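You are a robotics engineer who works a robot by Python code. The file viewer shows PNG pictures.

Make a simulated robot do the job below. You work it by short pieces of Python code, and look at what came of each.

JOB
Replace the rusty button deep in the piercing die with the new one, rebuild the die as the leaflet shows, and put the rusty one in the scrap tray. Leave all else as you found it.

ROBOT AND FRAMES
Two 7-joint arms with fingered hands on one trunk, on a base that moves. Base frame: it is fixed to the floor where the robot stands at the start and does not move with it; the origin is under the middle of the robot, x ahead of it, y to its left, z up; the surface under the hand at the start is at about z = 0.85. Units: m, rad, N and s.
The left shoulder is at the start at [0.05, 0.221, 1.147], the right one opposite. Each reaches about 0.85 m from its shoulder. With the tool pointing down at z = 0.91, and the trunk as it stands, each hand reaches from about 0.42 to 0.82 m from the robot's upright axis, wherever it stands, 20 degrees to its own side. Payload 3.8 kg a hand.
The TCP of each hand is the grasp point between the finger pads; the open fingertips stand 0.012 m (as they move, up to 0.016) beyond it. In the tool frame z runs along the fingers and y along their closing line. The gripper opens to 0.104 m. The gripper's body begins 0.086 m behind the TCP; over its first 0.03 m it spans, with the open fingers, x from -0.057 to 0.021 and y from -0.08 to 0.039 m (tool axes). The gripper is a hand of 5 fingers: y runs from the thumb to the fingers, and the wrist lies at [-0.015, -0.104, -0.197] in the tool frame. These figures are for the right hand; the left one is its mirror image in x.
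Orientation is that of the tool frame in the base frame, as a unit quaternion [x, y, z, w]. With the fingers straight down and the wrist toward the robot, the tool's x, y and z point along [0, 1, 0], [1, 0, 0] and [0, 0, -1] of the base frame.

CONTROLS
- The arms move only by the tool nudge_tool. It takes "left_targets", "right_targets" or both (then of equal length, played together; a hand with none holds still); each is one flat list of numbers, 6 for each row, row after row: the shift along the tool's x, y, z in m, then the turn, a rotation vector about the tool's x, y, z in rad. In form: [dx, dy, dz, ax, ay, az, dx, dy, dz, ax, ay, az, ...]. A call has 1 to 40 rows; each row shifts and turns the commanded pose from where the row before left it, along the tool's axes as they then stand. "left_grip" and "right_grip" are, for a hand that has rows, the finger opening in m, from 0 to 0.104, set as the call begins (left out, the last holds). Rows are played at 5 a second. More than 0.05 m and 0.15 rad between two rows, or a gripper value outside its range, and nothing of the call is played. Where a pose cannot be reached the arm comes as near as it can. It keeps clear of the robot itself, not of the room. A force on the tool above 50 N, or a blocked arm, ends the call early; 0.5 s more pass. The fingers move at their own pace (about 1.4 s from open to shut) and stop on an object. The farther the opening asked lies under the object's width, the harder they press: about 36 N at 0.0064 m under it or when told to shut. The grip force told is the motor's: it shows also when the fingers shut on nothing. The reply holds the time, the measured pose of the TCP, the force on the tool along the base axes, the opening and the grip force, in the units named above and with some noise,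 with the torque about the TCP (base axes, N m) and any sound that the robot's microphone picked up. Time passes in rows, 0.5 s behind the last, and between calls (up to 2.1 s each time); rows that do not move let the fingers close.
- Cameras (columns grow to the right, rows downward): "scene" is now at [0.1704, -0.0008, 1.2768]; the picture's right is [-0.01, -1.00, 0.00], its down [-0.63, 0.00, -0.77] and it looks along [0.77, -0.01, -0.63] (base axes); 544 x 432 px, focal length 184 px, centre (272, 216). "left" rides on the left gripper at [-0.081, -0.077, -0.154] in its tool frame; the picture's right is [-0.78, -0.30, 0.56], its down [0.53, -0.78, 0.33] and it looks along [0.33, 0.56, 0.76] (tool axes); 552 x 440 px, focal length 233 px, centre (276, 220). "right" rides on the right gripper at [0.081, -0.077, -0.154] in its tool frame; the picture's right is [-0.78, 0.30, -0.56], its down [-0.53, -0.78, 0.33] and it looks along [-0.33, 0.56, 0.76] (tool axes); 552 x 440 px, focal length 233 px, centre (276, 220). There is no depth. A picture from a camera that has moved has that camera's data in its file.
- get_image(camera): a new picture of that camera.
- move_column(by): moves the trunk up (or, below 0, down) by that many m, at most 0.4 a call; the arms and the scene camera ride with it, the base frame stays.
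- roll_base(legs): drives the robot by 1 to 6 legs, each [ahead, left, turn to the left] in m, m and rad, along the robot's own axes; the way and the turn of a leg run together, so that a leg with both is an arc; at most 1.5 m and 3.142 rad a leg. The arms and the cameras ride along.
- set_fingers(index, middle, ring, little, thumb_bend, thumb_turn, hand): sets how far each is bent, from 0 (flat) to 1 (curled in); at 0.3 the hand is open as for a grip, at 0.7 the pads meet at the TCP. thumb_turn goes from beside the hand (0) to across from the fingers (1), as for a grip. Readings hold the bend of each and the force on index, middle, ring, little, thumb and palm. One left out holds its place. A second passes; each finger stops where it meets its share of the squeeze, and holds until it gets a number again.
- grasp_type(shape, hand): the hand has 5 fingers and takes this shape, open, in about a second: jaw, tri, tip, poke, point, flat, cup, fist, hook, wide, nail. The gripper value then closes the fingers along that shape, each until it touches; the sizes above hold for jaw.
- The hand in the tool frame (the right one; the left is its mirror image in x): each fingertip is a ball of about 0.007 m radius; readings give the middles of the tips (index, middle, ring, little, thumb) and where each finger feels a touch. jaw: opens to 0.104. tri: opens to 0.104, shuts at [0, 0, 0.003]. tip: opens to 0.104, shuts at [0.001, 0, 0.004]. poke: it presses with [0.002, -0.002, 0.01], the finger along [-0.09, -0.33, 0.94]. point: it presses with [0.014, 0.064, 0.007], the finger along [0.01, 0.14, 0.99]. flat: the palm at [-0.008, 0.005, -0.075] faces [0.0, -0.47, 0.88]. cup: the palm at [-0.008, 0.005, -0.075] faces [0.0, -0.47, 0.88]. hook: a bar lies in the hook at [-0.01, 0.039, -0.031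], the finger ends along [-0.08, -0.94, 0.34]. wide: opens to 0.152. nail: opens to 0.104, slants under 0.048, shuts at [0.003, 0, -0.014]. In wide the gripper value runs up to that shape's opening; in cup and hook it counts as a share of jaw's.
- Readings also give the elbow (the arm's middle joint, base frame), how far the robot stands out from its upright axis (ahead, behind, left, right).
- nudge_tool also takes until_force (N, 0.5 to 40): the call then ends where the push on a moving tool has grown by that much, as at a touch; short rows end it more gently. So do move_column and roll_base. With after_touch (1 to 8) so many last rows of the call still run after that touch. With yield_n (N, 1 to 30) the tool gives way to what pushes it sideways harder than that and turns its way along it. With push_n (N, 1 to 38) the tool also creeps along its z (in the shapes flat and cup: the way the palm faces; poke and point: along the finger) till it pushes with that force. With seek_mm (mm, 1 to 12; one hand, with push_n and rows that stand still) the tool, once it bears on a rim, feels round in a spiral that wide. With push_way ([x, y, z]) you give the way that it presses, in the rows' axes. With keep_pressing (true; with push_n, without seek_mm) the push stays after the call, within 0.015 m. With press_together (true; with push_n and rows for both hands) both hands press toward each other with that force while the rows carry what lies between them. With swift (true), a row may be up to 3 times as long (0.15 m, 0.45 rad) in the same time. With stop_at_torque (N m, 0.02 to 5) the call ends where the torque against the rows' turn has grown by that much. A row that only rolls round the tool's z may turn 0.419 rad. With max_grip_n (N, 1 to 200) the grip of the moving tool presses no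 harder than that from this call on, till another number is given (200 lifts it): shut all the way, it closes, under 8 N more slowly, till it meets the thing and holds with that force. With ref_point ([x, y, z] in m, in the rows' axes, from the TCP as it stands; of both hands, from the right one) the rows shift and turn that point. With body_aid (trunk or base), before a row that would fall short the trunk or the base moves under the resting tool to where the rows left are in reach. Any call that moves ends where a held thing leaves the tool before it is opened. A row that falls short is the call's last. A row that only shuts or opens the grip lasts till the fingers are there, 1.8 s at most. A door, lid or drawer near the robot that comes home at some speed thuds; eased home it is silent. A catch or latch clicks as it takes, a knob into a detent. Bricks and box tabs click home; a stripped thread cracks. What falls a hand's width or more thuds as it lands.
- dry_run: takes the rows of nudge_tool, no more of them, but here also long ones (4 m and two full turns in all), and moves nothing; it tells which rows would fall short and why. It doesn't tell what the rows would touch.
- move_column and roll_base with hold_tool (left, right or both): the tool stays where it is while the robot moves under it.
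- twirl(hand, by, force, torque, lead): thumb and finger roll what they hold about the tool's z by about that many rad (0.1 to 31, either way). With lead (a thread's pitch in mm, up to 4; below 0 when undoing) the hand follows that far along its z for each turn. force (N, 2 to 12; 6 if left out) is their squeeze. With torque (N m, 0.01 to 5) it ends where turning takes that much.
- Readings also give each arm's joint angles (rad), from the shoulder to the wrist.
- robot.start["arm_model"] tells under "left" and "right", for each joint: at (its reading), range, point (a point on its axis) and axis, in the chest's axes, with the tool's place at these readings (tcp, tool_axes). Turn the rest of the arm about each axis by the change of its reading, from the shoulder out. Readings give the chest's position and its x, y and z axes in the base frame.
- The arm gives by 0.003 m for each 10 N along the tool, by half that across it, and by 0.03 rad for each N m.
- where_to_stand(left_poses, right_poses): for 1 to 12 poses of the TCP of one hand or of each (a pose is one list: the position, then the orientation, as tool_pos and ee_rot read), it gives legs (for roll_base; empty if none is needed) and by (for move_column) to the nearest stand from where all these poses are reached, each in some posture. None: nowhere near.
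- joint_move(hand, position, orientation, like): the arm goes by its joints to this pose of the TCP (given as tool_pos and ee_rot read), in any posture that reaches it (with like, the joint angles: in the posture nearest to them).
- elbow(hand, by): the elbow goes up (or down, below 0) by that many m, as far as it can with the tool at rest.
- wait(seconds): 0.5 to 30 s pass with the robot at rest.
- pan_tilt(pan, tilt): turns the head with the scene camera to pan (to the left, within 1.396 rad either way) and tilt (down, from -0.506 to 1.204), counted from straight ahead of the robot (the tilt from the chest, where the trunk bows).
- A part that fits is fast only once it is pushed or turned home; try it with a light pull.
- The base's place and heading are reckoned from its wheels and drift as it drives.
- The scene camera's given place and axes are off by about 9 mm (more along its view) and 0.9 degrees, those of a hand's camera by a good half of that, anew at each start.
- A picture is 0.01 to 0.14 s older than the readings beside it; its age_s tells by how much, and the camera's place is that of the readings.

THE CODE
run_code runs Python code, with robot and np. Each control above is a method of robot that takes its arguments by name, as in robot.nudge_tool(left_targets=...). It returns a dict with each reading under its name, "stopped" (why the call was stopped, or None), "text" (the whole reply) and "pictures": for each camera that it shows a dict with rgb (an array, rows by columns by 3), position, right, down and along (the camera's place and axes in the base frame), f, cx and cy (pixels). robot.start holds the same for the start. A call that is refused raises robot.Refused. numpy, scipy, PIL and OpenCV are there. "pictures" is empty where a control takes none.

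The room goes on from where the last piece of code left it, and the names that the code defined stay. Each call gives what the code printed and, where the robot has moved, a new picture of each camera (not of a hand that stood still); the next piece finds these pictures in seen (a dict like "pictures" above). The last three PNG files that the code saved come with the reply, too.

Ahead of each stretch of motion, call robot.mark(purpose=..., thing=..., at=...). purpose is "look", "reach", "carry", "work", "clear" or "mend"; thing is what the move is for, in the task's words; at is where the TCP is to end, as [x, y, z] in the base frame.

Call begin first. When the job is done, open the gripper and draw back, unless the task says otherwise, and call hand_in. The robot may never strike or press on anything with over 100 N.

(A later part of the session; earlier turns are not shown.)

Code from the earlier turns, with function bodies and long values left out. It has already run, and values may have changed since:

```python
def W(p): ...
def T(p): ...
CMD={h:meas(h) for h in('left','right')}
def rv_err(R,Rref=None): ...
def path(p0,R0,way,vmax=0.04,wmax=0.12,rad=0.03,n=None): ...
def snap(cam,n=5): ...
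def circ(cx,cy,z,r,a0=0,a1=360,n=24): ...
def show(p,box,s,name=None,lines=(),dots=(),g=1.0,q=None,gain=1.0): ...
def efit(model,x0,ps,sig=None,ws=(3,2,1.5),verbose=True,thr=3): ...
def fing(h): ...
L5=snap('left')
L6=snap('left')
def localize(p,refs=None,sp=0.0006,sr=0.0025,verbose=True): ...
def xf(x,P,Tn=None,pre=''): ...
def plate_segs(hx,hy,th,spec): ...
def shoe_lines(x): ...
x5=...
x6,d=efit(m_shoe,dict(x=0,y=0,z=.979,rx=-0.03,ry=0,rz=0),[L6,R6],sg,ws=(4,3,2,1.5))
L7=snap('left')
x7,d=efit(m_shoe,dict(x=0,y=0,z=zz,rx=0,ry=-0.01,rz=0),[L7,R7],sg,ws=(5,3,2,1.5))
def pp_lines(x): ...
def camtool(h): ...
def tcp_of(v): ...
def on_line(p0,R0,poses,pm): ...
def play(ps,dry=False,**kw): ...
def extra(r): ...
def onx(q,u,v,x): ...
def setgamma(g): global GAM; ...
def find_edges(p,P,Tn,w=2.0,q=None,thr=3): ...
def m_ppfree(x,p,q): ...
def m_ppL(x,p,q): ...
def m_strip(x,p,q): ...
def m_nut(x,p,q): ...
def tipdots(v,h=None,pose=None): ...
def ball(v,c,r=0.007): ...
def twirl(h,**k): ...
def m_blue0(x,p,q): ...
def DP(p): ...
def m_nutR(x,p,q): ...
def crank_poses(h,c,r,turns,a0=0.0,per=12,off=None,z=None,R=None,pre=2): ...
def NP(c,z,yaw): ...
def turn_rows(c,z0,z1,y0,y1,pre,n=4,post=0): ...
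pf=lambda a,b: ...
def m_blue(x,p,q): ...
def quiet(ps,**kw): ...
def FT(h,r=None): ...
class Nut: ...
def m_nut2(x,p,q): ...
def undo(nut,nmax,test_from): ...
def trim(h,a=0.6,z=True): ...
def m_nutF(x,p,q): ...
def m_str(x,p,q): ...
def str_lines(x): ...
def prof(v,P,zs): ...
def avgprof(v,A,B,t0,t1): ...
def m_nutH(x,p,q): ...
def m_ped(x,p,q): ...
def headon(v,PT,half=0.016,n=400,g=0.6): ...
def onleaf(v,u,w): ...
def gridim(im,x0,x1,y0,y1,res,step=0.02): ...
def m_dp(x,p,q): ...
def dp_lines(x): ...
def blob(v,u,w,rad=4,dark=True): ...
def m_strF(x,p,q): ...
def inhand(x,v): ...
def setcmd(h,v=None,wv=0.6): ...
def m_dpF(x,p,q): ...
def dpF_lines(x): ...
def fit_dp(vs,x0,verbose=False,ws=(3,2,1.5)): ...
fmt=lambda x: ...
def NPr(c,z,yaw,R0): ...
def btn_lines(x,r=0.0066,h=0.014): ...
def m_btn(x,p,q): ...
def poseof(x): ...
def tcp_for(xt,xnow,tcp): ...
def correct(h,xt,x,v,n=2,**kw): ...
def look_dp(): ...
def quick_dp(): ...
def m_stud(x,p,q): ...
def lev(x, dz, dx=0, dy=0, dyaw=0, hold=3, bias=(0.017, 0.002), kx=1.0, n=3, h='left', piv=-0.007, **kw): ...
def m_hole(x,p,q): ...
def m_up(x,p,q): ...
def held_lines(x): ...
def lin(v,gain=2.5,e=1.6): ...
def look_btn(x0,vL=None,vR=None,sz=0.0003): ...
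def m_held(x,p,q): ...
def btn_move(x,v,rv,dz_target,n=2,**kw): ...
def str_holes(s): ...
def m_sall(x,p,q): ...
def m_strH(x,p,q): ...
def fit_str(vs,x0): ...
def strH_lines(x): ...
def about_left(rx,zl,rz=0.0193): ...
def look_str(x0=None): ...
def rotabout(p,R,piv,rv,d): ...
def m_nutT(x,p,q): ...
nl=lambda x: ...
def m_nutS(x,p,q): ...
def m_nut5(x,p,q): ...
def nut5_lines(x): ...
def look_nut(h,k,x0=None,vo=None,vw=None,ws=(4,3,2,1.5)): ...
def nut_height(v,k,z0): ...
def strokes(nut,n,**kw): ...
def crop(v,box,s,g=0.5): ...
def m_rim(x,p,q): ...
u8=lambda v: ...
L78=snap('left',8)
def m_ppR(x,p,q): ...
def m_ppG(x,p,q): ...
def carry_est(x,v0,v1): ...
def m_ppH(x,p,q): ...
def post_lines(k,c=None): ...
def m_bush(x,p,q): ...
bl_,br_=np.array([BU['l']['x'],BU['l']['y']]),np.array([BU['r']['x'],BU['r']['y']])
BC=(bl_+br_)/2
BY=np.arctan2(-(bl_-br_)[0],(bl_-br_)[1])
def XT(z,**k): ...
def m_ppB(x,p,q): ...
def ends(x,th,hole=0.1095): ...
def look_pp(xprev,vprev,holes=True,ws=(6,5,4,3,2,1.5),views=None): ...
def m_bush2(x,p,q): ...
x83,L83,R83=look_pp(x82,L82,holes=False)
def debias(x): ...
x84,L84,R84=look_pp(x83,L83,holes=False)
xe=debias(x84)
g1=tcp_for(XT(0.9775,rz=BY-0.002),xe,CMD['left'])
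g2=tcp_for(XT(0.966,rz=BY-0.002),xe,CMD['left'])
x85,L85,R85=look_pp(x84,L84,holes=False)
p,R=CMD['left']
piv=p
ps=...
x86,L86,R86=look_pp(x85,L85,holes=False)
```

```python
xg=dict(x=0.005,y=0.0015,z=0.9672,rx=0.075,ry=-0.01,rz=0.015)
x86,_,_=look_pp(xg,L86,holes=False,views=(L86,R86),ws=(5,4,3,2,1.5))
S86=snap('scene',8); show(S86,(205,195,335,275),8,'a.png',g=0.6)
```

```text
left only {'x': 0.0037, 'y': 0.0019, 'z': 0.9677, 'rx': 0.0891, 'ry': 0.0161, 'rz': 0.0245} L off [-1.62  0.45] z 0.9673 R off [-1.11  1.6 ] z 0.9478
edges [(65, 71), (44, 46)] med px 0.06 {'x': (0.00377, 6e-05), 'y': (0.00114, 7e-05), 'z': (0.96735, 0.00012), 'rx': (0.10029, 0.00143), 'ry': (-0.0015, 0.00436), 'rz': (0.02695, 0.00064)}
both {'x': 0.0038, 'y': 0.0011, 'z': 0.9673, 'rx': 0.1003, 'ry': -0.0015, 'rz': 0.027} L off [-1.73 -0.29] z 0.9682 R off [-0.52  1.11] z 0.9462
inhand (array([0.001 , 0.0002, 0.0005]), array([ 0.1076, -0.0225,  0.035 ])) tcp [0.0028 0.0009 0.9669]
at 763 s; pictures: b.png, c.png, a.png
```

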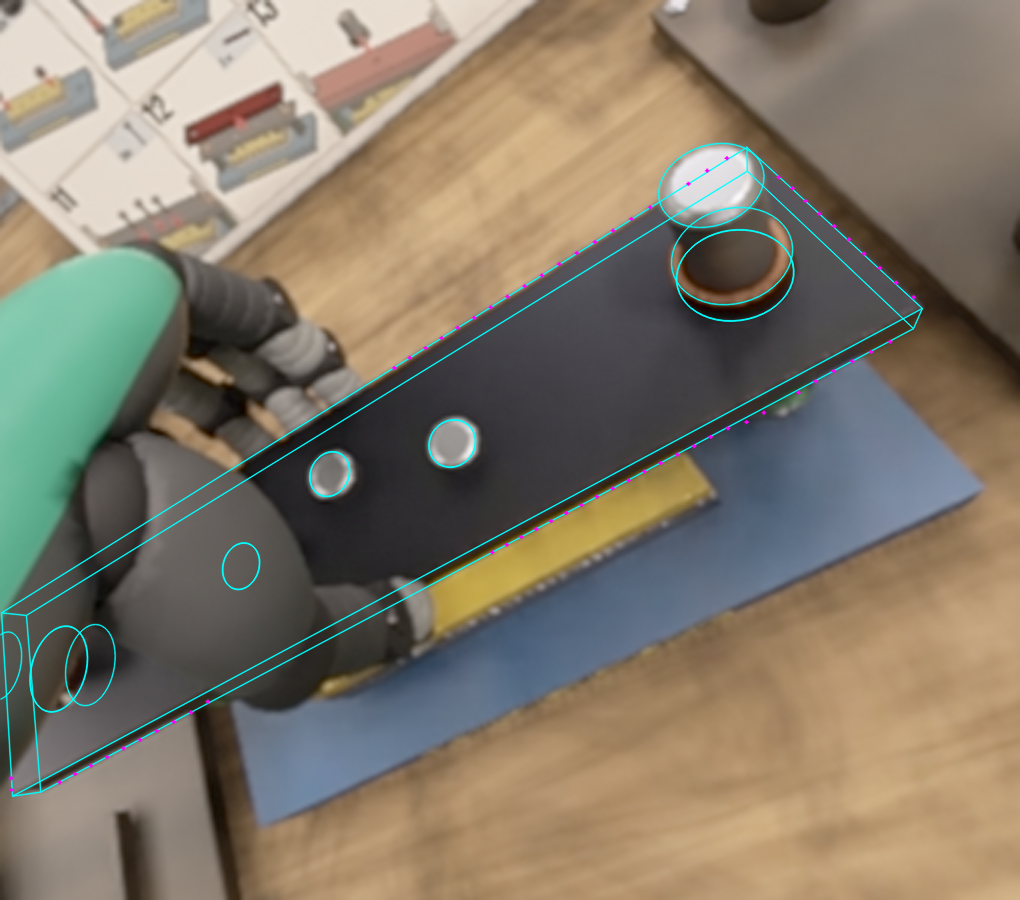

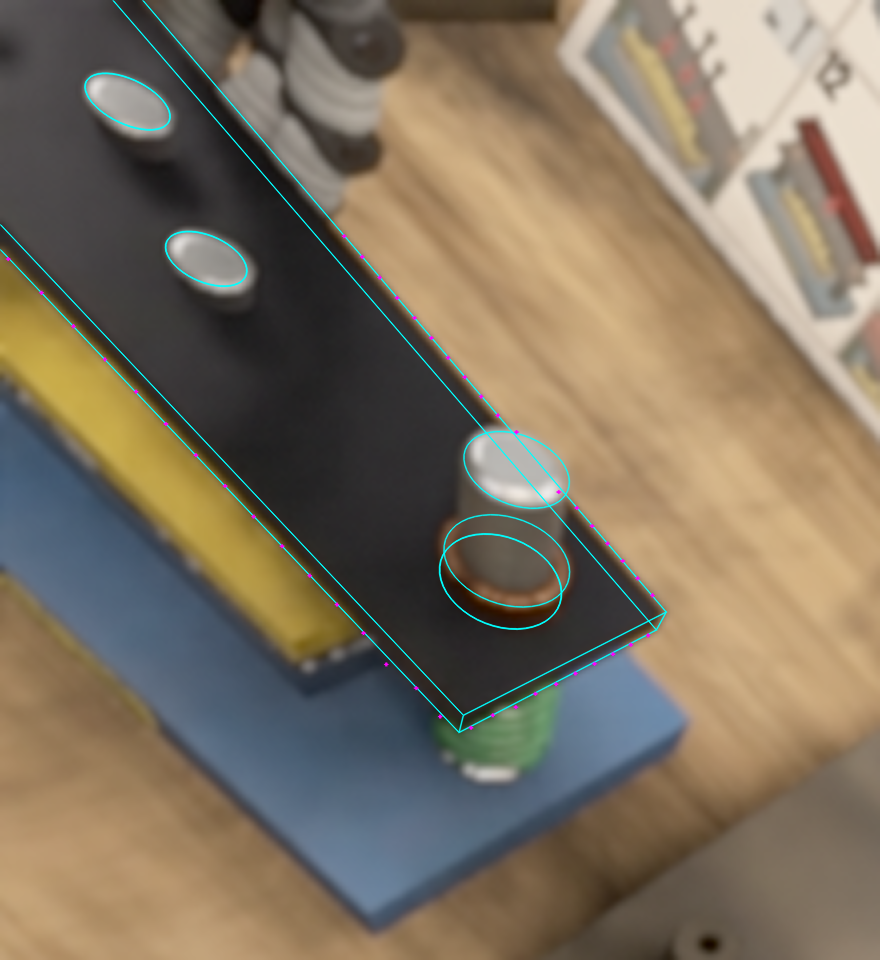

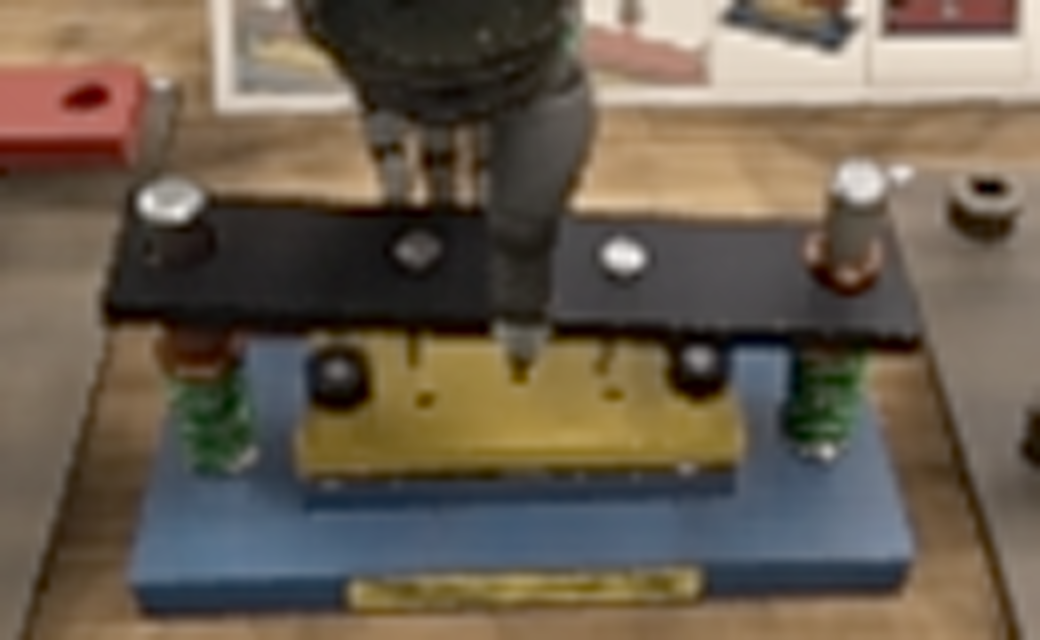

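```python
CMD['left']=tcp_of(L86); p,R=CMD['left']; p=p+[0,0,-0.0008]
pivL=W([0.002,0.100,0.965]); pivR=W([*br_,0.96])
ps=[]
for t,u in((0.2,0),(0.5,0),(0.8,0.3),(1,0.8),(1,1),(1,1),(1,1)):
    q_=rotabout(p,R,pivL,[-0.055*t,0,0],[0,0,0.0025*t]); ps.append(rotabout(*q_,pivR,[0,0,-0.007*u],[0,0,0]))
print(T(ps[-1][0]),rv_err(ps[-1][1]))
CMD['left']=(p,R)
r=play({'left':ps}); fing('left')
xg=dict(x=0.0045,y=0.0015,z=0.975,rx=0.03,ry=0,rz=0.021)
L87=snap('left',8); R87=snap('right',8); localize(L87); localize(R87)
xg['z']=T(tcp_of(L87)[0])[2]+0.0005
x87,_,_=look_pp(xg,L87,holes=False,views=(L87,R87),ws=(7,6,5,4,3,2,1.5))
```

```text
[0.0036 0.0012 0.974 ] [-0.0625  0.0213 -0.0146]
t 765.0 stopped: None {'left_mean force': [0.1, 0.17, -12.84], 'right_mean force': [0.25, 0.02, 0.08]}
left T [0.0025 0.0013 0.9741] rot [-0.0684  0.0262 -0.0153] | meas-cmd [-0.0011  0.0001  0.0001] [-0.0059  0.0049 -0.0008]
   F [  0.7987   0.1099 -13.2   ] M [0.0112 0.0278 0.02  ] w 0.04 gf 36.3 jaw ff [18.6, 12.0, 4.3, 0.0, 34.7, 0.0] q [1.915, 0.552, -1.717, 1.936, 1.107, -1.309, 1.487] elb [-0.1922  0.3447  1.2003]
tips [[-0.0058, 0.0328, 0.0044], [0.0105, 0.0327, 0.0038], [0.0273, 0.0322, -0.0002], [0.0415, 0.0281, -0.012], [-0.0014, -0.0306, 0.0033]] touch [[-0.0061, 0.0285, 0.0052], [0.0106, 0.0291, 0.0045], [0.0274, 0.0286, 0.0], None, [0.0008, -0.0268, 0.0027]] bend [0.5, 0.5, 0.51, 0.56, 0.55, 1.0]
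loc left 311 874 dpos [ 0.0016 -0.0001 -0.0006] drot [-0.0011 -0.0003 -0.    ] rms 0.49
loc right 397 824 dpos [ 0.0003  0.0002 -0.0008] drot [-0.001   0.0016  0.0017] rms 0.43
left only {'x': 0.004, 'y': 0.0031, 'z': 0.9751, 'rx': -0.0147, 'ry': 0.0177, 'rz': 0.0206} L off [-1.02  1.02] z 0.9633 R off [-1.18  1.32] z 0.9665
edges [(66, 71), (41, 46)] med px 0.1 {'x': (0.00406, 7e-05), 'y': (0.00245, 7e-05), 'z': (0.97475, 0.00015), 'rx': (-0.00478, 0.00156), 'ry': (-6e-05, 0.0041), 'rz': (0.02378, 0.0007)}
both {'x': 0.0041, 'y': 0.0025, 'z': 0.9747, 'rx': -0.0048, 'ry': -0.0001, 'rz': 0.0238} L off [-1.08  0.51] z 0.964 R off [-0.57  0.79] z 0.9651
inhand (array([0.0007, 0.0005, 0.0012]), array([ 0.0637, -0.0251,  0.0388])) tcp [0.0033 0.0019 0.9736]
at 765 s; pictures: scene, left, b.png, c.png
```

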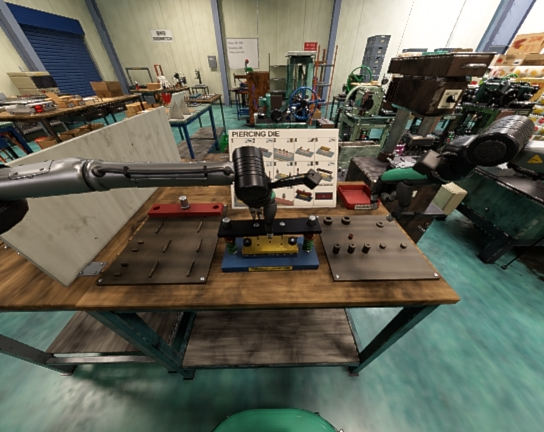

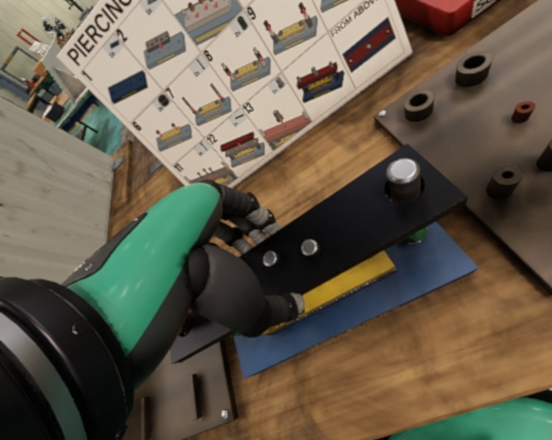

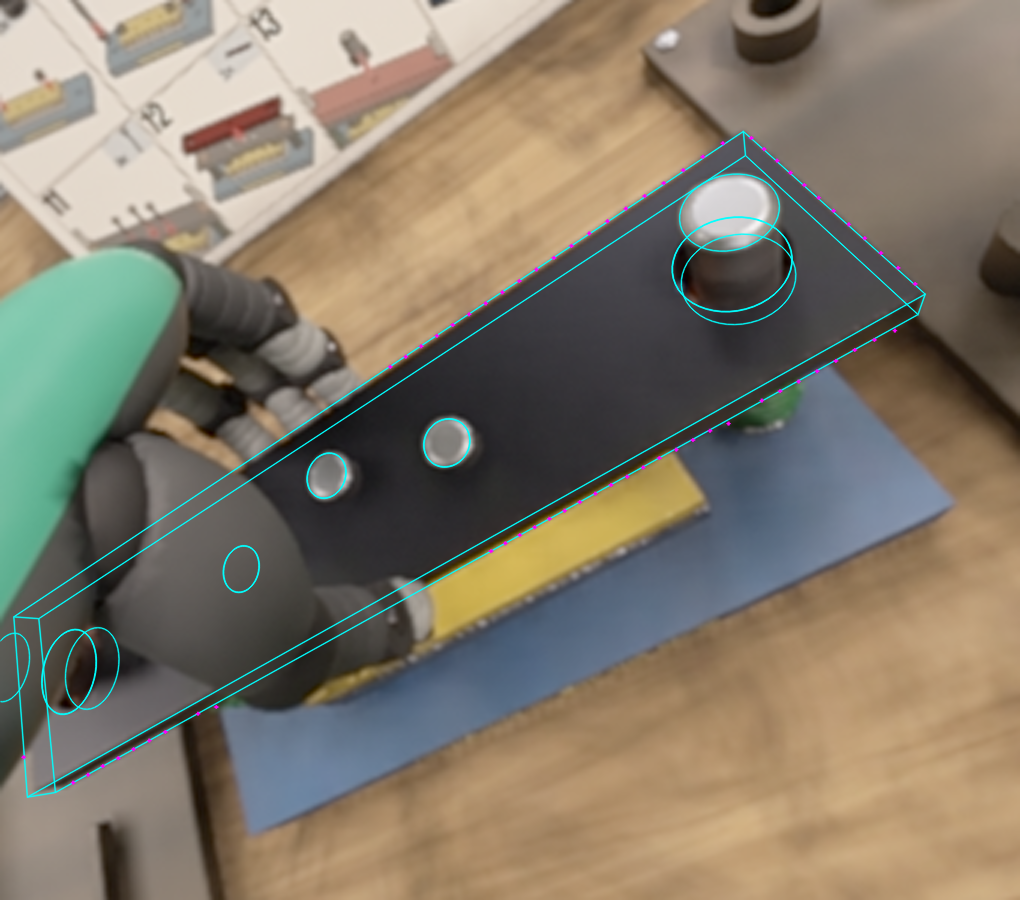

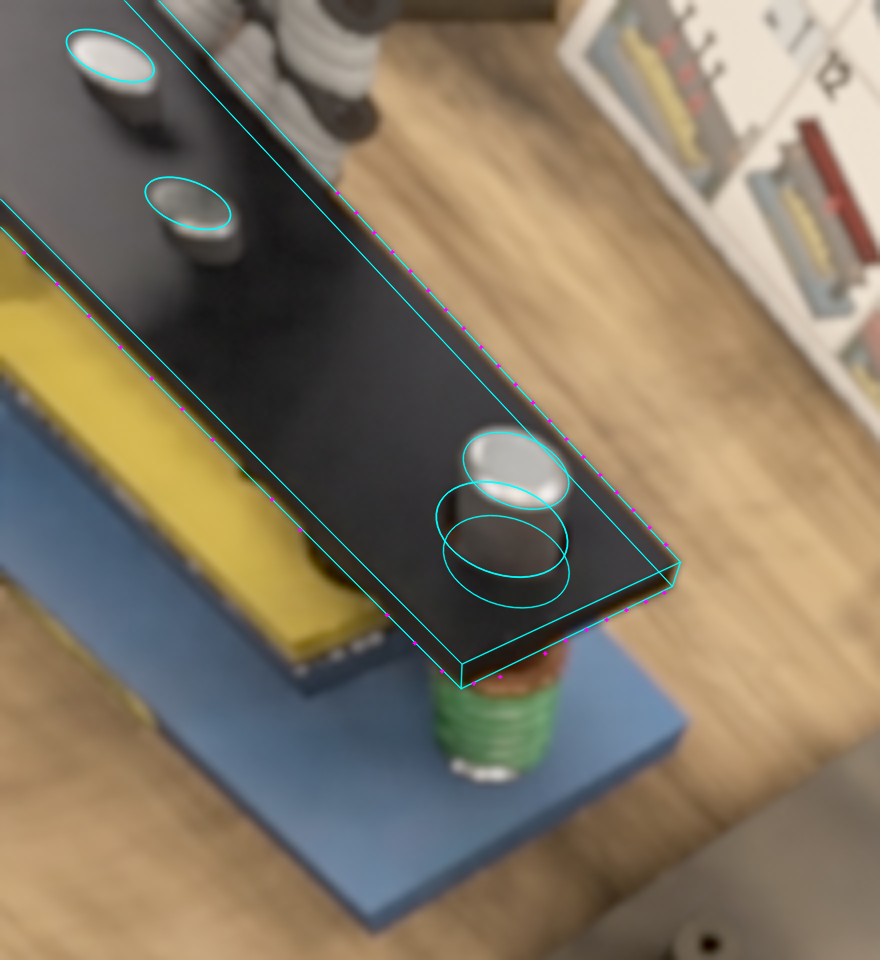

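```python
p,R=CMD['left']
ps=[rotabout(p,R,p,[0.004*min(1,i/3),0,0],[0.0001,0,-0.0012*i]) for i in range(1,6)]
r=play({'left':ps+[ps[-1]]*2},until_force=2.5); fing('left')
x88,L88,R88=look_pp(x87,L87,holes=False,ws=(7,6,5,4,3,2,1.5))
```

```text
t 767.0 stopped: stopped in row 7 (left hand): the force on the tool changed by as much as was asked; the commanded pose now lies on the row's line, as far along as the tool got {'left_mean force': [-0.46, -2.42, -12.83], 'right_mean force': [-0.04, 0.49, -0.58]}
left T [0.0029 0.0024 0.9685] rot [-0.0573  0.0241 -0.0154] | meas-cmd [-0.0008  0.0012  0.    ] [ 0.0012  0.0027 -0.0009]
   F [  0.6454  -2.4153 -12.1   ] M [ 0.0539 -0.0001 -0.02  ] w 0.04 gf 36.2 jaw ff [18.8, 11.7, 4.5, 0.1, 34.8, 0.0] q [1.908, 0.548, -1.724, 1.932, 1.098, -1.311, 1.485] elb [-0.1916  0.3441  1.1992]
tips [[-0.0058, 0.0328, 0.0044], [0.0105, 0.0327, 0.0038], [0.0273, 0.0322, -0.0002], [0.0415, 0.0281, -0.012], [-0.0014, -0.0306, 0.0033]] touch [[-0.0059, 0.0287, 0.0044], [0.0094, 0.0294, 0.0042], [0.0269, 0.0281, -0.001], None, [-0.0012, -0.0274, 0.0036]] bend [0.5, 0.5, 0.51, 0.56, 0.55, 1.0]
loc left 338 849 dpos [ 0.0011 -0.0002  0.0004] drot [-0.0002 -0.0008 -0.001 ] rms 0.48
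loc right 452 825 dpos [ 0.0008 -0.0001  0.0006] drot [-0.0005 -0.0015 -0.0001] rms 0.41
left only {'x': 0.0048, 'y': 0.0018, 'z': 0.9679, 'rx': 0.0278, 'ry': -0.0298, 'rz': 0.0235} L off [-0.09  0.14] z 0.9608 R off [0.45 0.51] z 0.9547
edges [(64, 71), (43, 46)] med px 0.09 {'x': (0.00483, 7e-05), 'y': (0.00226, 7e-05), 'z': (0.96804, 0.00015), 'rx': (0.02048, 0.00158), 'ry': (-0.01034, 0.00456), 'rz': (0.02187, 0.0007)}
both {'x': 0.0048, 'y': 0.0023, 'z': 0.968, 'rx': 0.0205, 'ry': -0.0103, 'rz': 0.0219} L off [-0.02  0.55] z 0.9601 R off [0.1  0.87] z 0.9556
inhand (array([ 0.0012, -0.0002, -0.0004]), array([ 0.0785, -0.0362,  0.0377])) tcp [0.0037 0.0025 0.9685]
at 767 s; pictures: scene, left, b.png, c.png
```

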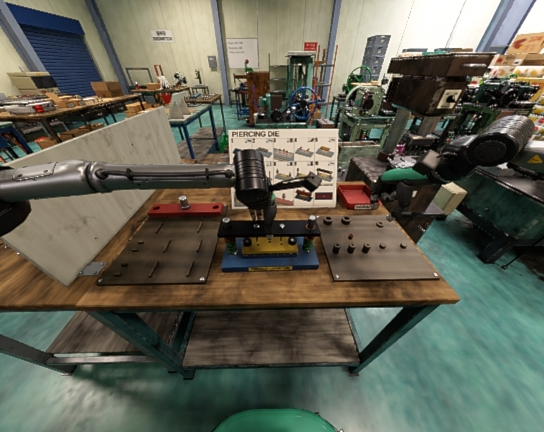

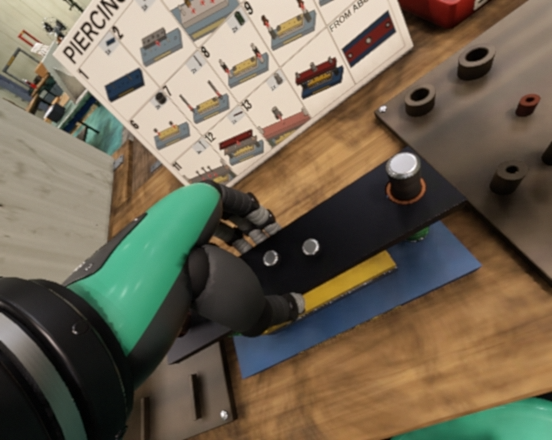

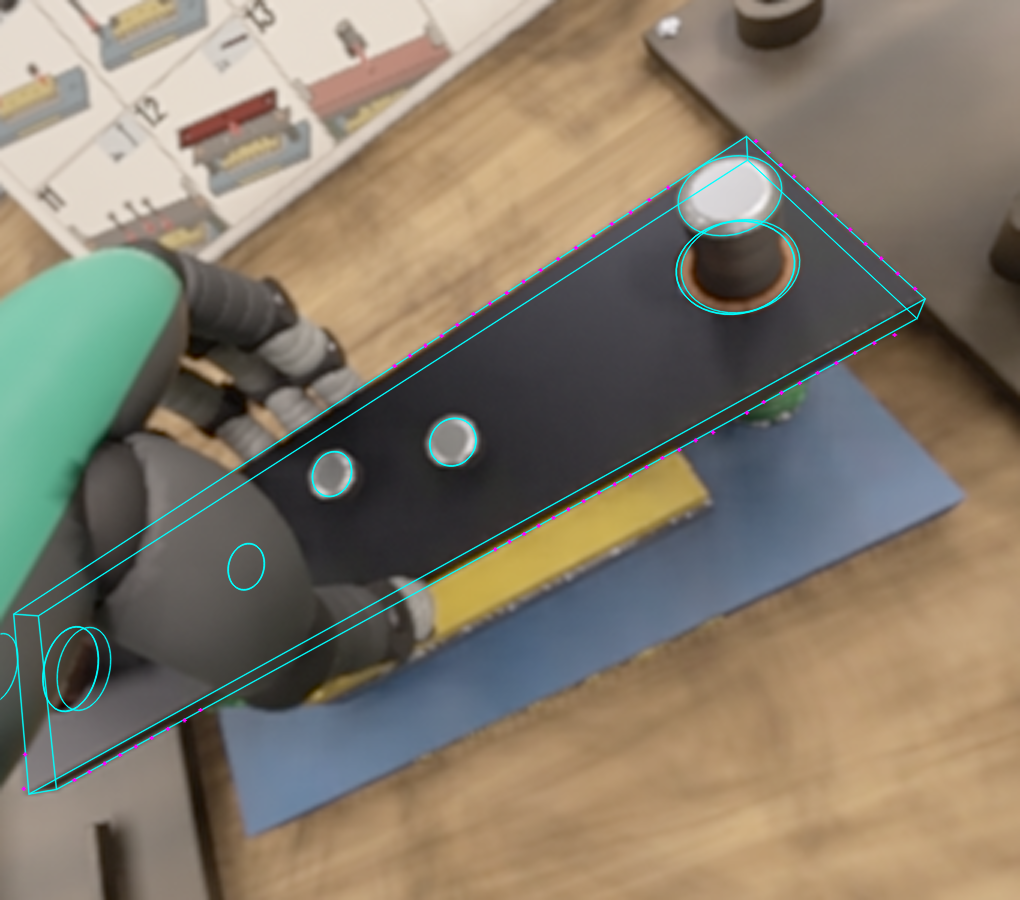

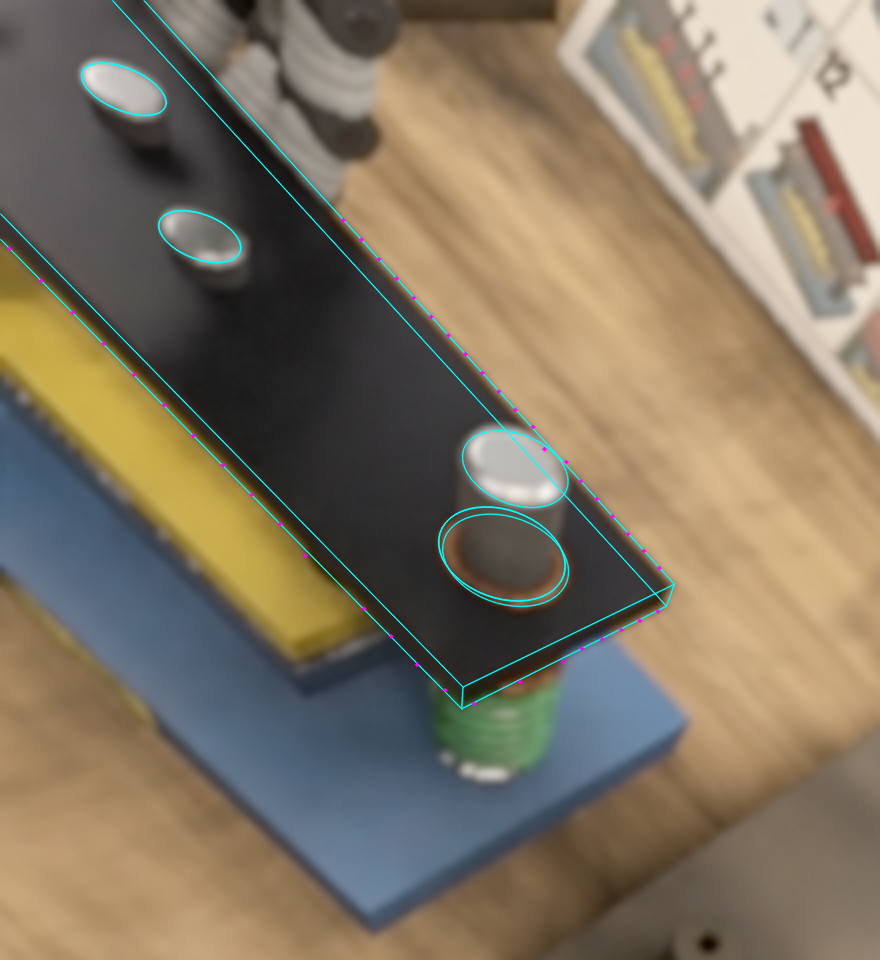

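```python
p,R=CMD['left']
ps=[rotabout(p,R,p,[-0.010*min(1,i/3),0,0],[0.0,-0.0008*min(1,i/2),-0.002*max(0,i-1)]) for i in range(1,12)]
r=play({'left':ps+[ps[-1]]*2},until_force=5); fing('left')
x89,L89,R89=look_pp(x88,L88,holes=False,ws=(7,6,5,4,3,2,1.5))
S89=snap('scene',8); show(S89,(205,195,335,275),8,'a.png',g=0.6)
```

```text
t 769.7 stopped: None {'left_mean force': [0.35, 0.17, -13.42], 'right_mean force': [0.47, -0.12, -0.44]}
left T [0.0032 0.0024 0.9487] rot [-0.0651  0.0285 -0.0165] | meas-cmd [-0.0005  0.002   0.0002] [ 0.0034  0.0071 -0.0021]
   F [ -1.1133   0.4478 -12.9   ] M [-0.0297 -0.0204 -0.05  ] w 0.04 gf 36.1 jaw ff [18.6, 11.9, 4.6, 0.0, 34.6, 0.0] q [1.869, 0.548, -1.744, 1.936, 1.052, -1.286, 1.51] elb [-0.1906  0.3444  1.1891]
tips [[-0.0058, 0.0328, 0.0044], [0.0105, 0.0327, 0.0038], [0.0273, 0.0322, -0.0002], [0.0415, 0.0281, -0.012], [-0.0014, -0.0306, 0.0033]] touch [[-0.0059, 0.0291, 0.0037], [0.0096, 0.0284, 0.0044], [0.0274, 0.0283, -0.0004], None, [-0.0008, -0.0263, 0.003]] bend [0.5, 0.5, 0.51, 0.56, 0.55, 1.0]
loc left 337 783 dpos [0.0001 0.0004 0.0002] drot [ 0.0014 -0.0009  0.0007] rms 0.5
loc right 452 824 dpos [ 0.0008 -0.0001  0.0005] drot [-0.0006 -0.0016 -0.0001] rms 0.41
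left only {'x': 0.0043, 'y': -0.0005, 'z': 0.9472, 'rx': -0.0192, 'ry': -0.0418, 'rz': 0.0186} L off [ 0.22 -2.63] z 0.9348 R off [-0.5  -2.33] z 0.9391
edges [(66, 71), (36, 46)] med px 0.1 {'x': (0.00437, 0.00014), 'y': (-0.00056, 0.00012), 'z': (0.94719, 0.00047), 'rx': (-0.01801, 0.00451), 'ry': (-0.03951, 0.00674), 'rz': (0.0186, 0.00137)}
both {'x': 0.0044, 'y': -0.0006, 'z': 0.9472, 'rx': -0.018, 'ry': -0.0395, 'rz': 0.0186} L off [ 0.23 -2.65] z 0.935 R off [-0.47 -2.35] z 0.939
inhand (array([ 0.0014, -0.0024, -0.0015]), array([ 0.049 , -0.0681,  0.0335])) tcp [0.003  0.0019 0.9486]
at 770 s; pictures: scene, left, b.png, c.png, a.png
```

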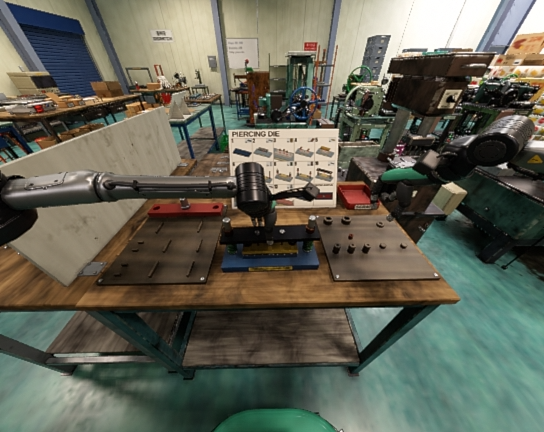

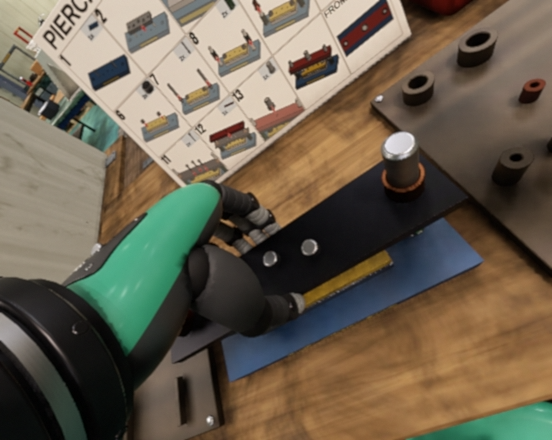

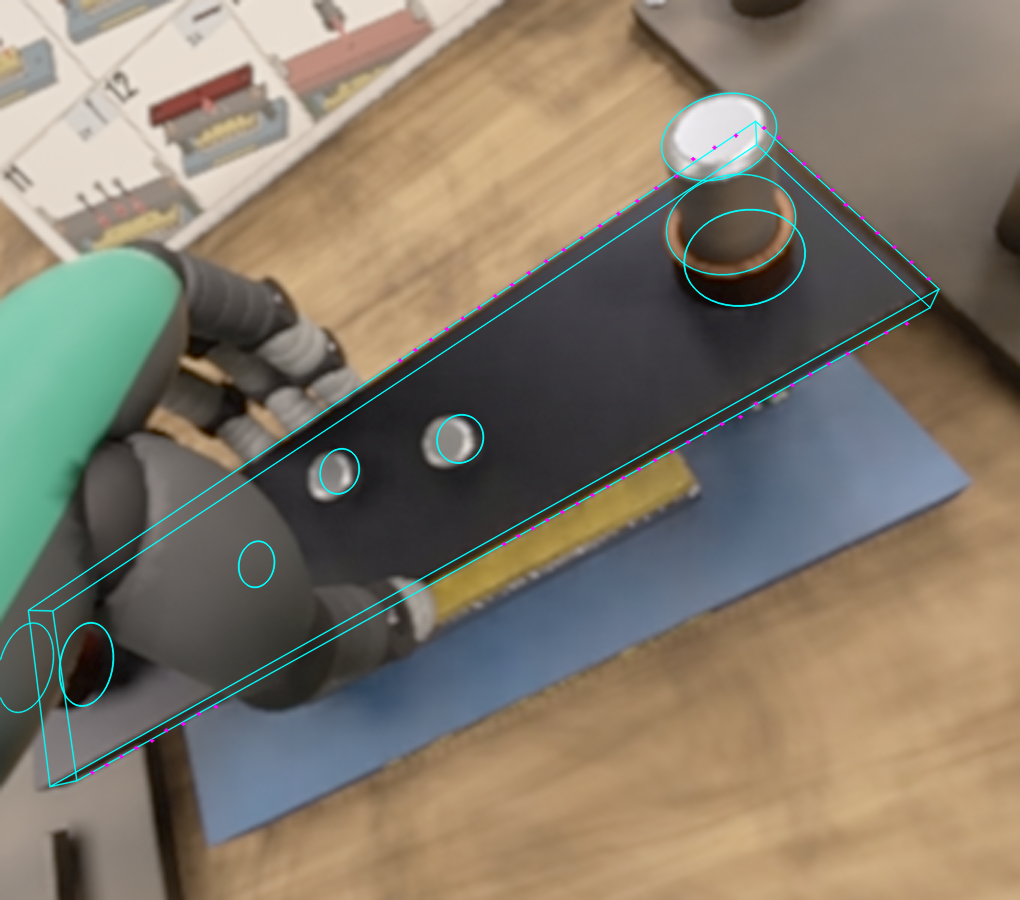

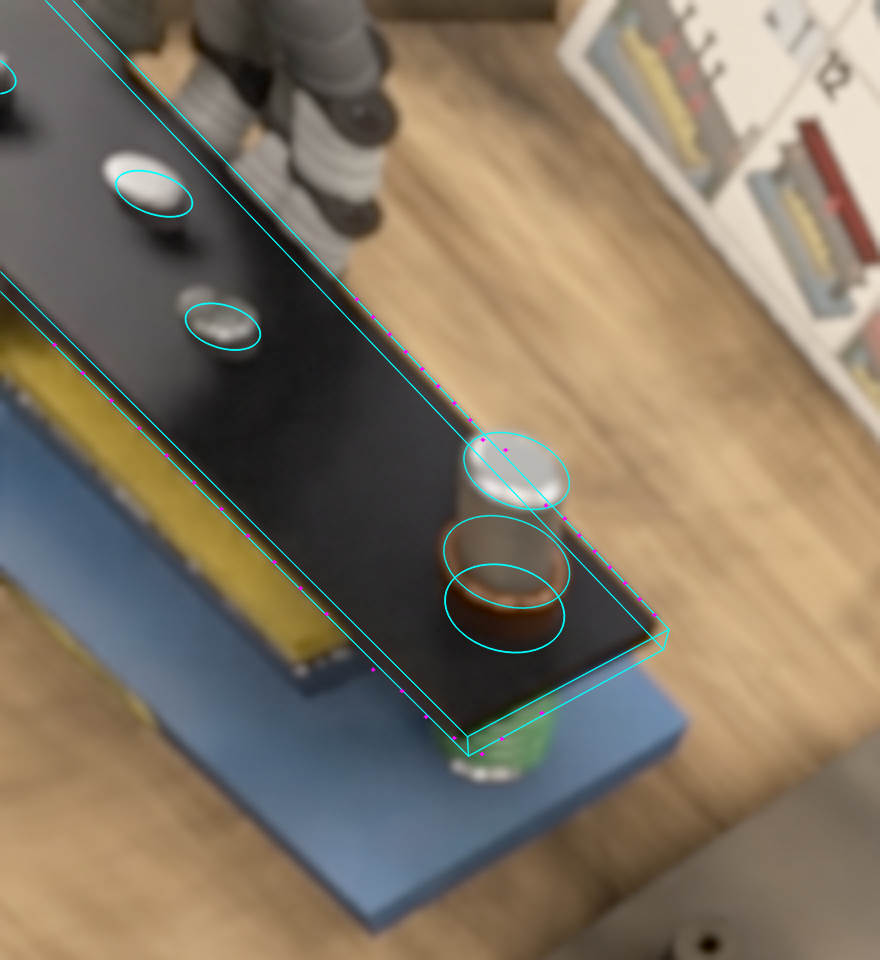

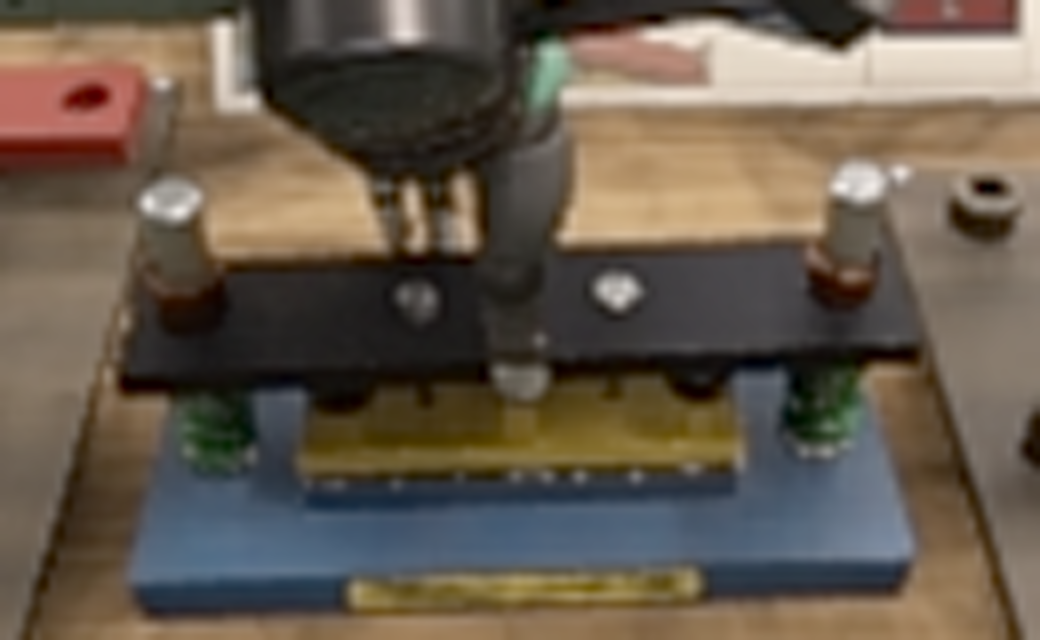

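```python
p,R=CMD['left']
ps=[rotabout(p,R,p,[0.004*min(1,i/3),0,0],[0,0,-0.0015*i]) for i in range(1,7)]
r=play({'left':ps+[ps[-1]]*2},until_force=11); fing('left')
L90=snap('left',8); R90=snap('right',8); localize(L90); localize(R90)
x90,_,_=look_pp(XT(0.9455,y=BC[1]+0.0005),L90,holes=False,views=(L90,R90),ws=(5,4,3,2,1.5))
S90=snap('scene',8); show(S90,(205,195,335,275),8,'a.png',g=0.6)
```

```text
t 771.7 stopped: stopped in row 8 (left hand): the force on the tool changed by as much as was asked; the commanded pose now lies on the row's line, as far along as the tool got {'left_mean force': [-1.08, -0.23, -2.29], 'right_mean force': [-0.04, -0.43, -0.11]}
left T [0.0036 0.0014 0.9453] rot [-0.065   0.0212 -0.0181] | meas-cmd [-0.0001  0.001   0.    ] [ 0.0006 -0.0002 -0.0035]
   F [ 0.5022  0.4447 -7.5   ] M [ 0.0334 -0.0242 -0.02  ] w 0.04 gf 36.3 jaw ff [18.4, 11.8, 4.6, 0.1, 35.1, 0.1] q [1.861, 0.545, -1.747, 1.936, 1.033, -1.285, 1.515] elb [-0.1876  0.3431  1.1849]
tips [[-0.0058, 0.0328, 0.0044], [0.0105, 0.0327, 0.0038], [0.0273, 0.0318, -0.0001], [0.0415, 0.0281, -0.012], [-0.0014, -0.0306, 0.0033]] touch [[-0.0066, 0.029, 0.004], [0.01, 0.0285, 0.003], [0.0271, 0.0287, -0.0002], None, [-0.0017, -0.0271, 0.0035]] bend [0.5, 0.5, 0.51, 0.56, 0.55, 1.0]
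loc left 344 775 dpos [ 0.0007  0.0016 -0.0007] drot [ 0.0008 -0.0003 -0.0008] rms 0.51
loc right 450 824 dpos [-0.0008  0.0002 -0.0002] drot [ 0.0003  0.0001 -0.0009] rms 0.41
left only {'x': 0.0042, 'y': 0.0024, 'z': 0.9451, 'rx': -0.0028, 'ry': -0.0053, 'rz': 0.0206} L off [-0.53  0.46] z 0.9346 R off [-0.72  0.73] z 0.9353
edges [(67, 71), (44, 46)] med px 0.05 {'x': (0.00428, 6e-05), 'y': (0.00212, 6e-05), 'z': (0.94498, 0.00012), 'rx': (0.00139, 0.00131), 'ry': (-0.01036, 0.00426), 'rz': (0.02176, 0.00064)}
both {'x': 0.0043, 'y': 0.0021, 'z': 0.945, 'rx': 0.0014, 'ry': -0.0104, 'rz': 0.0218} L off [-0.54  0.24] z 0.9349 R off [-0.48  0.52] z 0.9346
inhand (array([0.0009, 0.0004, 0.0003]), array([ 0.0658, -0.0325,  0.0383])) tcp [0.0034 0.0017 0.9447]
at 772 s; pictures: scene, left, b.png, c.png, a.png
```

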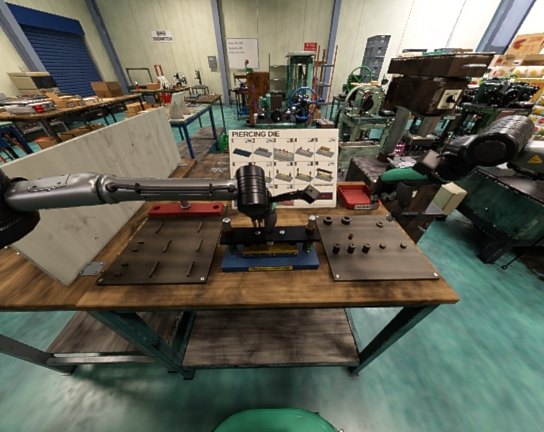

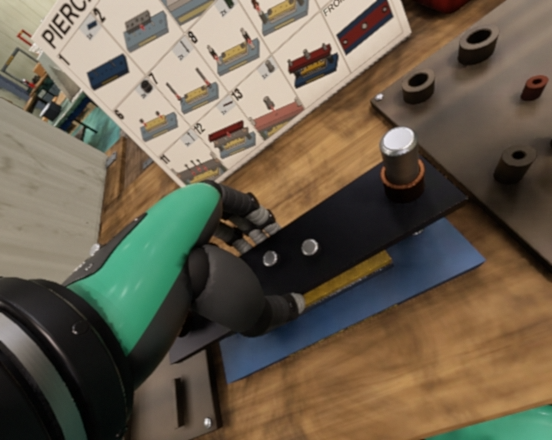

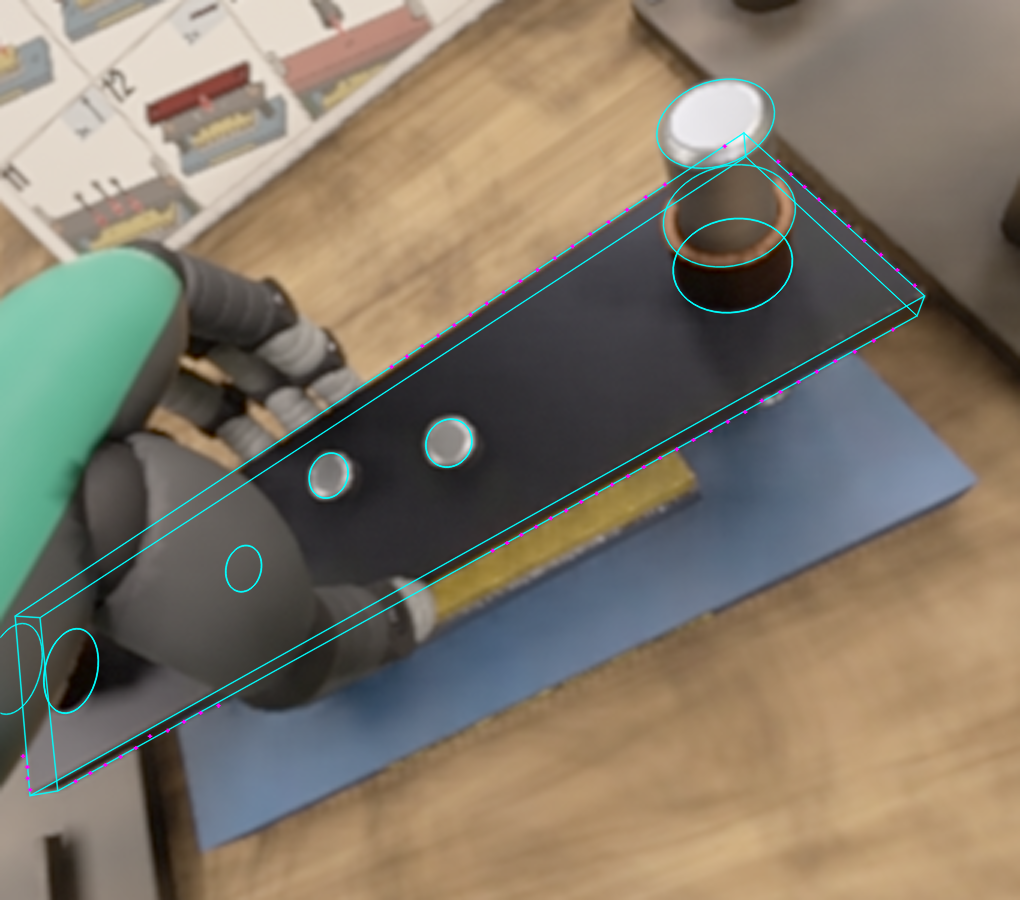

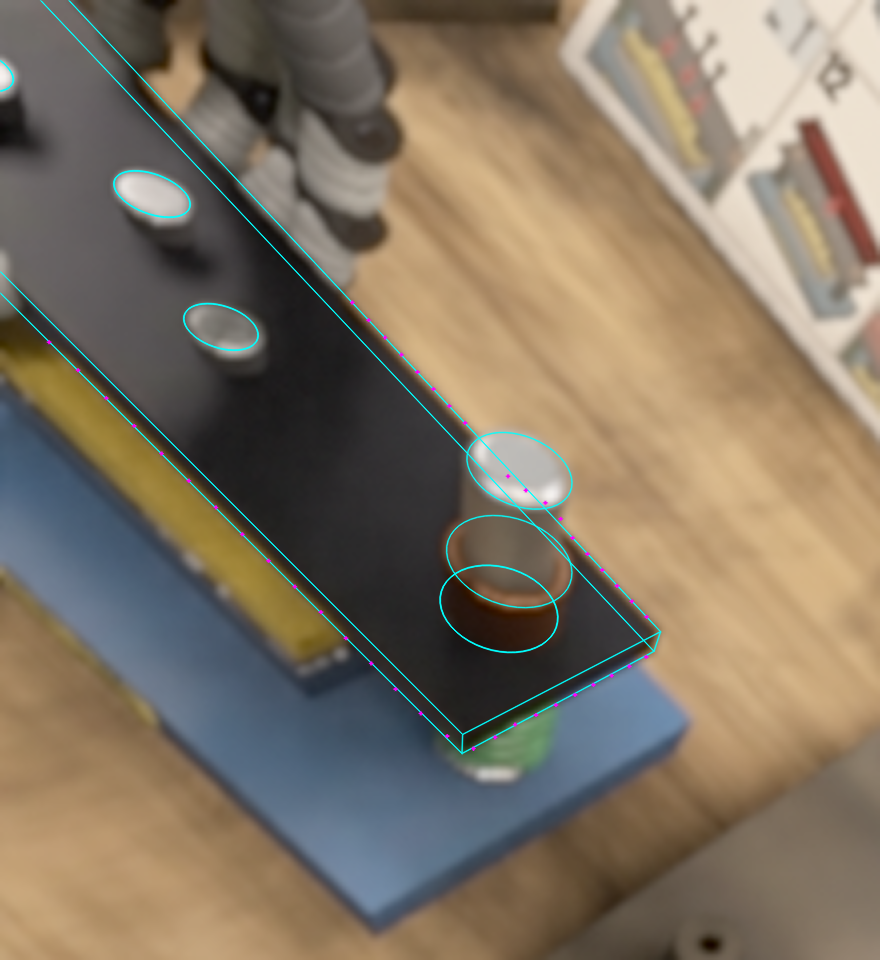

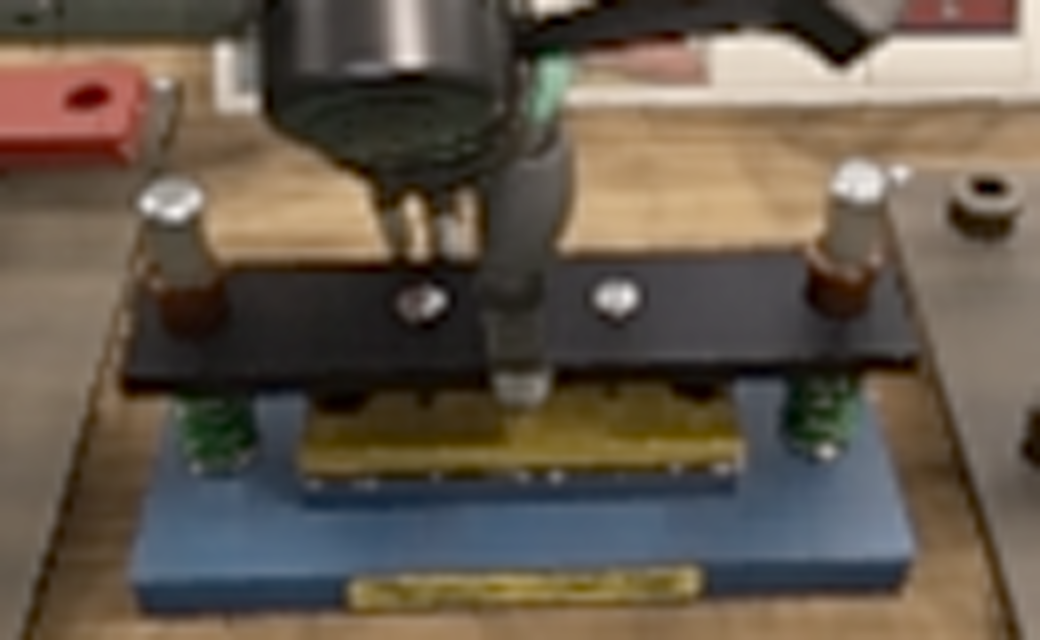

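```python
SHO=dict(hx=.0277,hy=.1315,th=.0195)
def m_shR(x,p,q):
    L=plate_segs(SHO['hx'],SHO['hy'],SHO['th'],[('fl','fr',25,.25,.98),('FR','BR',12,.05,.95),('BR','BL',20,.02,.42),('FL','FR',20,.3,.98)])+[circ(0,-.1095,0,.0123,0,360,20)]
    return [xf(x,*l) for l in L]
xs_,pts=efit(m_shR,dict(x=0.207,y=0.3115,z=0.8905,rx=0,ry=0,rz=0),[lin(L78,3)],sig=dict(x=.004,y=.004,z=.0007,rx=.003,ry=.005,rz=.02),ws=(5,4,3,2,1.5),thr=0.4)
show(L78,(200,110,420,290),5,'b.png',lines=shoe_lines(xs_),dots=pts[0],g=0.7)
print(fmt(xs_))
# in-hand poses of the shoe on the way out
def m_shH(x,p,q):
    if p['cam']=='left': L=plate_segs(SHO['hx'],SHO['hy'],SHO['th'],[('fl','fr',25,.6,.98),('FL','FR',20,.58,.98),('FR','BR',12,.05,.95),('BR','BL',20,.02,.40),('FL','BL',4,.03,.2),('fl','fr',8,.03,.22),('FL','FR',8,.03,.25)])
    else: L=plate_segs(SHO['hx'],SHO['hy'],SHO['th'],[('BR','BL',20,.02,.38),('fl','fr',16,.55,.98),('fr','br',10,.05,.95),('FR','BR',10,.05,.95),('FL','FR',16,.6,.98)])
    return [xf(x,*l) for l in L]
for v,xg in ((L5,x5),(L6,x6),(L7,x7)):
    localize(v,verbose=False)
    xx,_=efit(m_shH,dict(xg,x=xg['x']+0.002,y=xg['y']+0.002),[lin(v,3)],sig=dict(x=.004,y=.004,z=.002,rx=.03,ry=.03,rz=.03),ws=(6,5,4,3,2,1.5),thr=0.4); print(fmt(xx),inhand(xx,v))
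```

```text
edges [(89, 97)] med px 0.17 {'x': (0.20365, 0.00034), 'y': (0.31208, 0.00012), 'z': (0.88876, 0.00053), 'rx': (0.00166, 0.00272), 'ry': (-0.00644, 0.00362), 'rz': (0.00696, 0.00208)}
{'x': 0.2037, 'y': 0.3121, 'z': 0.8888, 'rx': 0.0017, 'ry': -0.0064, 'rz': 0.007}
edges [(87, 97)] med px 0.06 {'x': (0.00185, 7e-05), 'y': (0.00301, 0.00011), 'z': (0.96254, 0.00018), 'rx': (-0.01059, 0.00236), 'ry': (-0.00596, 0.00256), 'rz': (-0.00281, 0.00089)}
{'x': 0.0018, 'y': 0.003, 'z': 0.9625, 'rx': -0.0106, 'ry': -0.006, 'rz': -0.0028} (array([0.001 , 0.0029, 0.0045]), array([-0.0105, -0.0057,  0.0012]))
edges [(96, 97)] med px 0.06 {'x': (0.00181, 6e-05), 'y': (0.00378, 9e-05), 'z': (0.97569, 0.00012), 'rx': (-0.04777, 0.00162), 'ry': (-0.01668, 0.00247), 'rz': (0.00391, 0.00071)}
{'x': 0.0018, 'y': 0.0038, 'z': 0.9757, 'rx': -0.0478, 'ry': -0.0167, 'rz': 0.0039} (array([0.0003, 0.0031, 0.0045]), array([-0.0385, -0.0167,  0.0061]))
edges [(94, 97)] med px 0.06 {'x': (0.00141, 6e-05), 'y': (0.00288, 0.0001), 'z': (1.0387, 0.00012), 'rx': (0.00359, 0.0017), 'ry': (-0.01311, 0.00257), 'rz': (0.01636, 0.0007)}
{'x': 0.0014, 'y': 0.0029, 'z': 1.0387, 'rx': 0.0036, 'ry': -0.0131, 'rz': 0.0164} (array([0.0004, 0.0031, 0.0043]), array([-0.0359, -0.0144,  0.0158]))
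at 772 s; pictures: b.png
```

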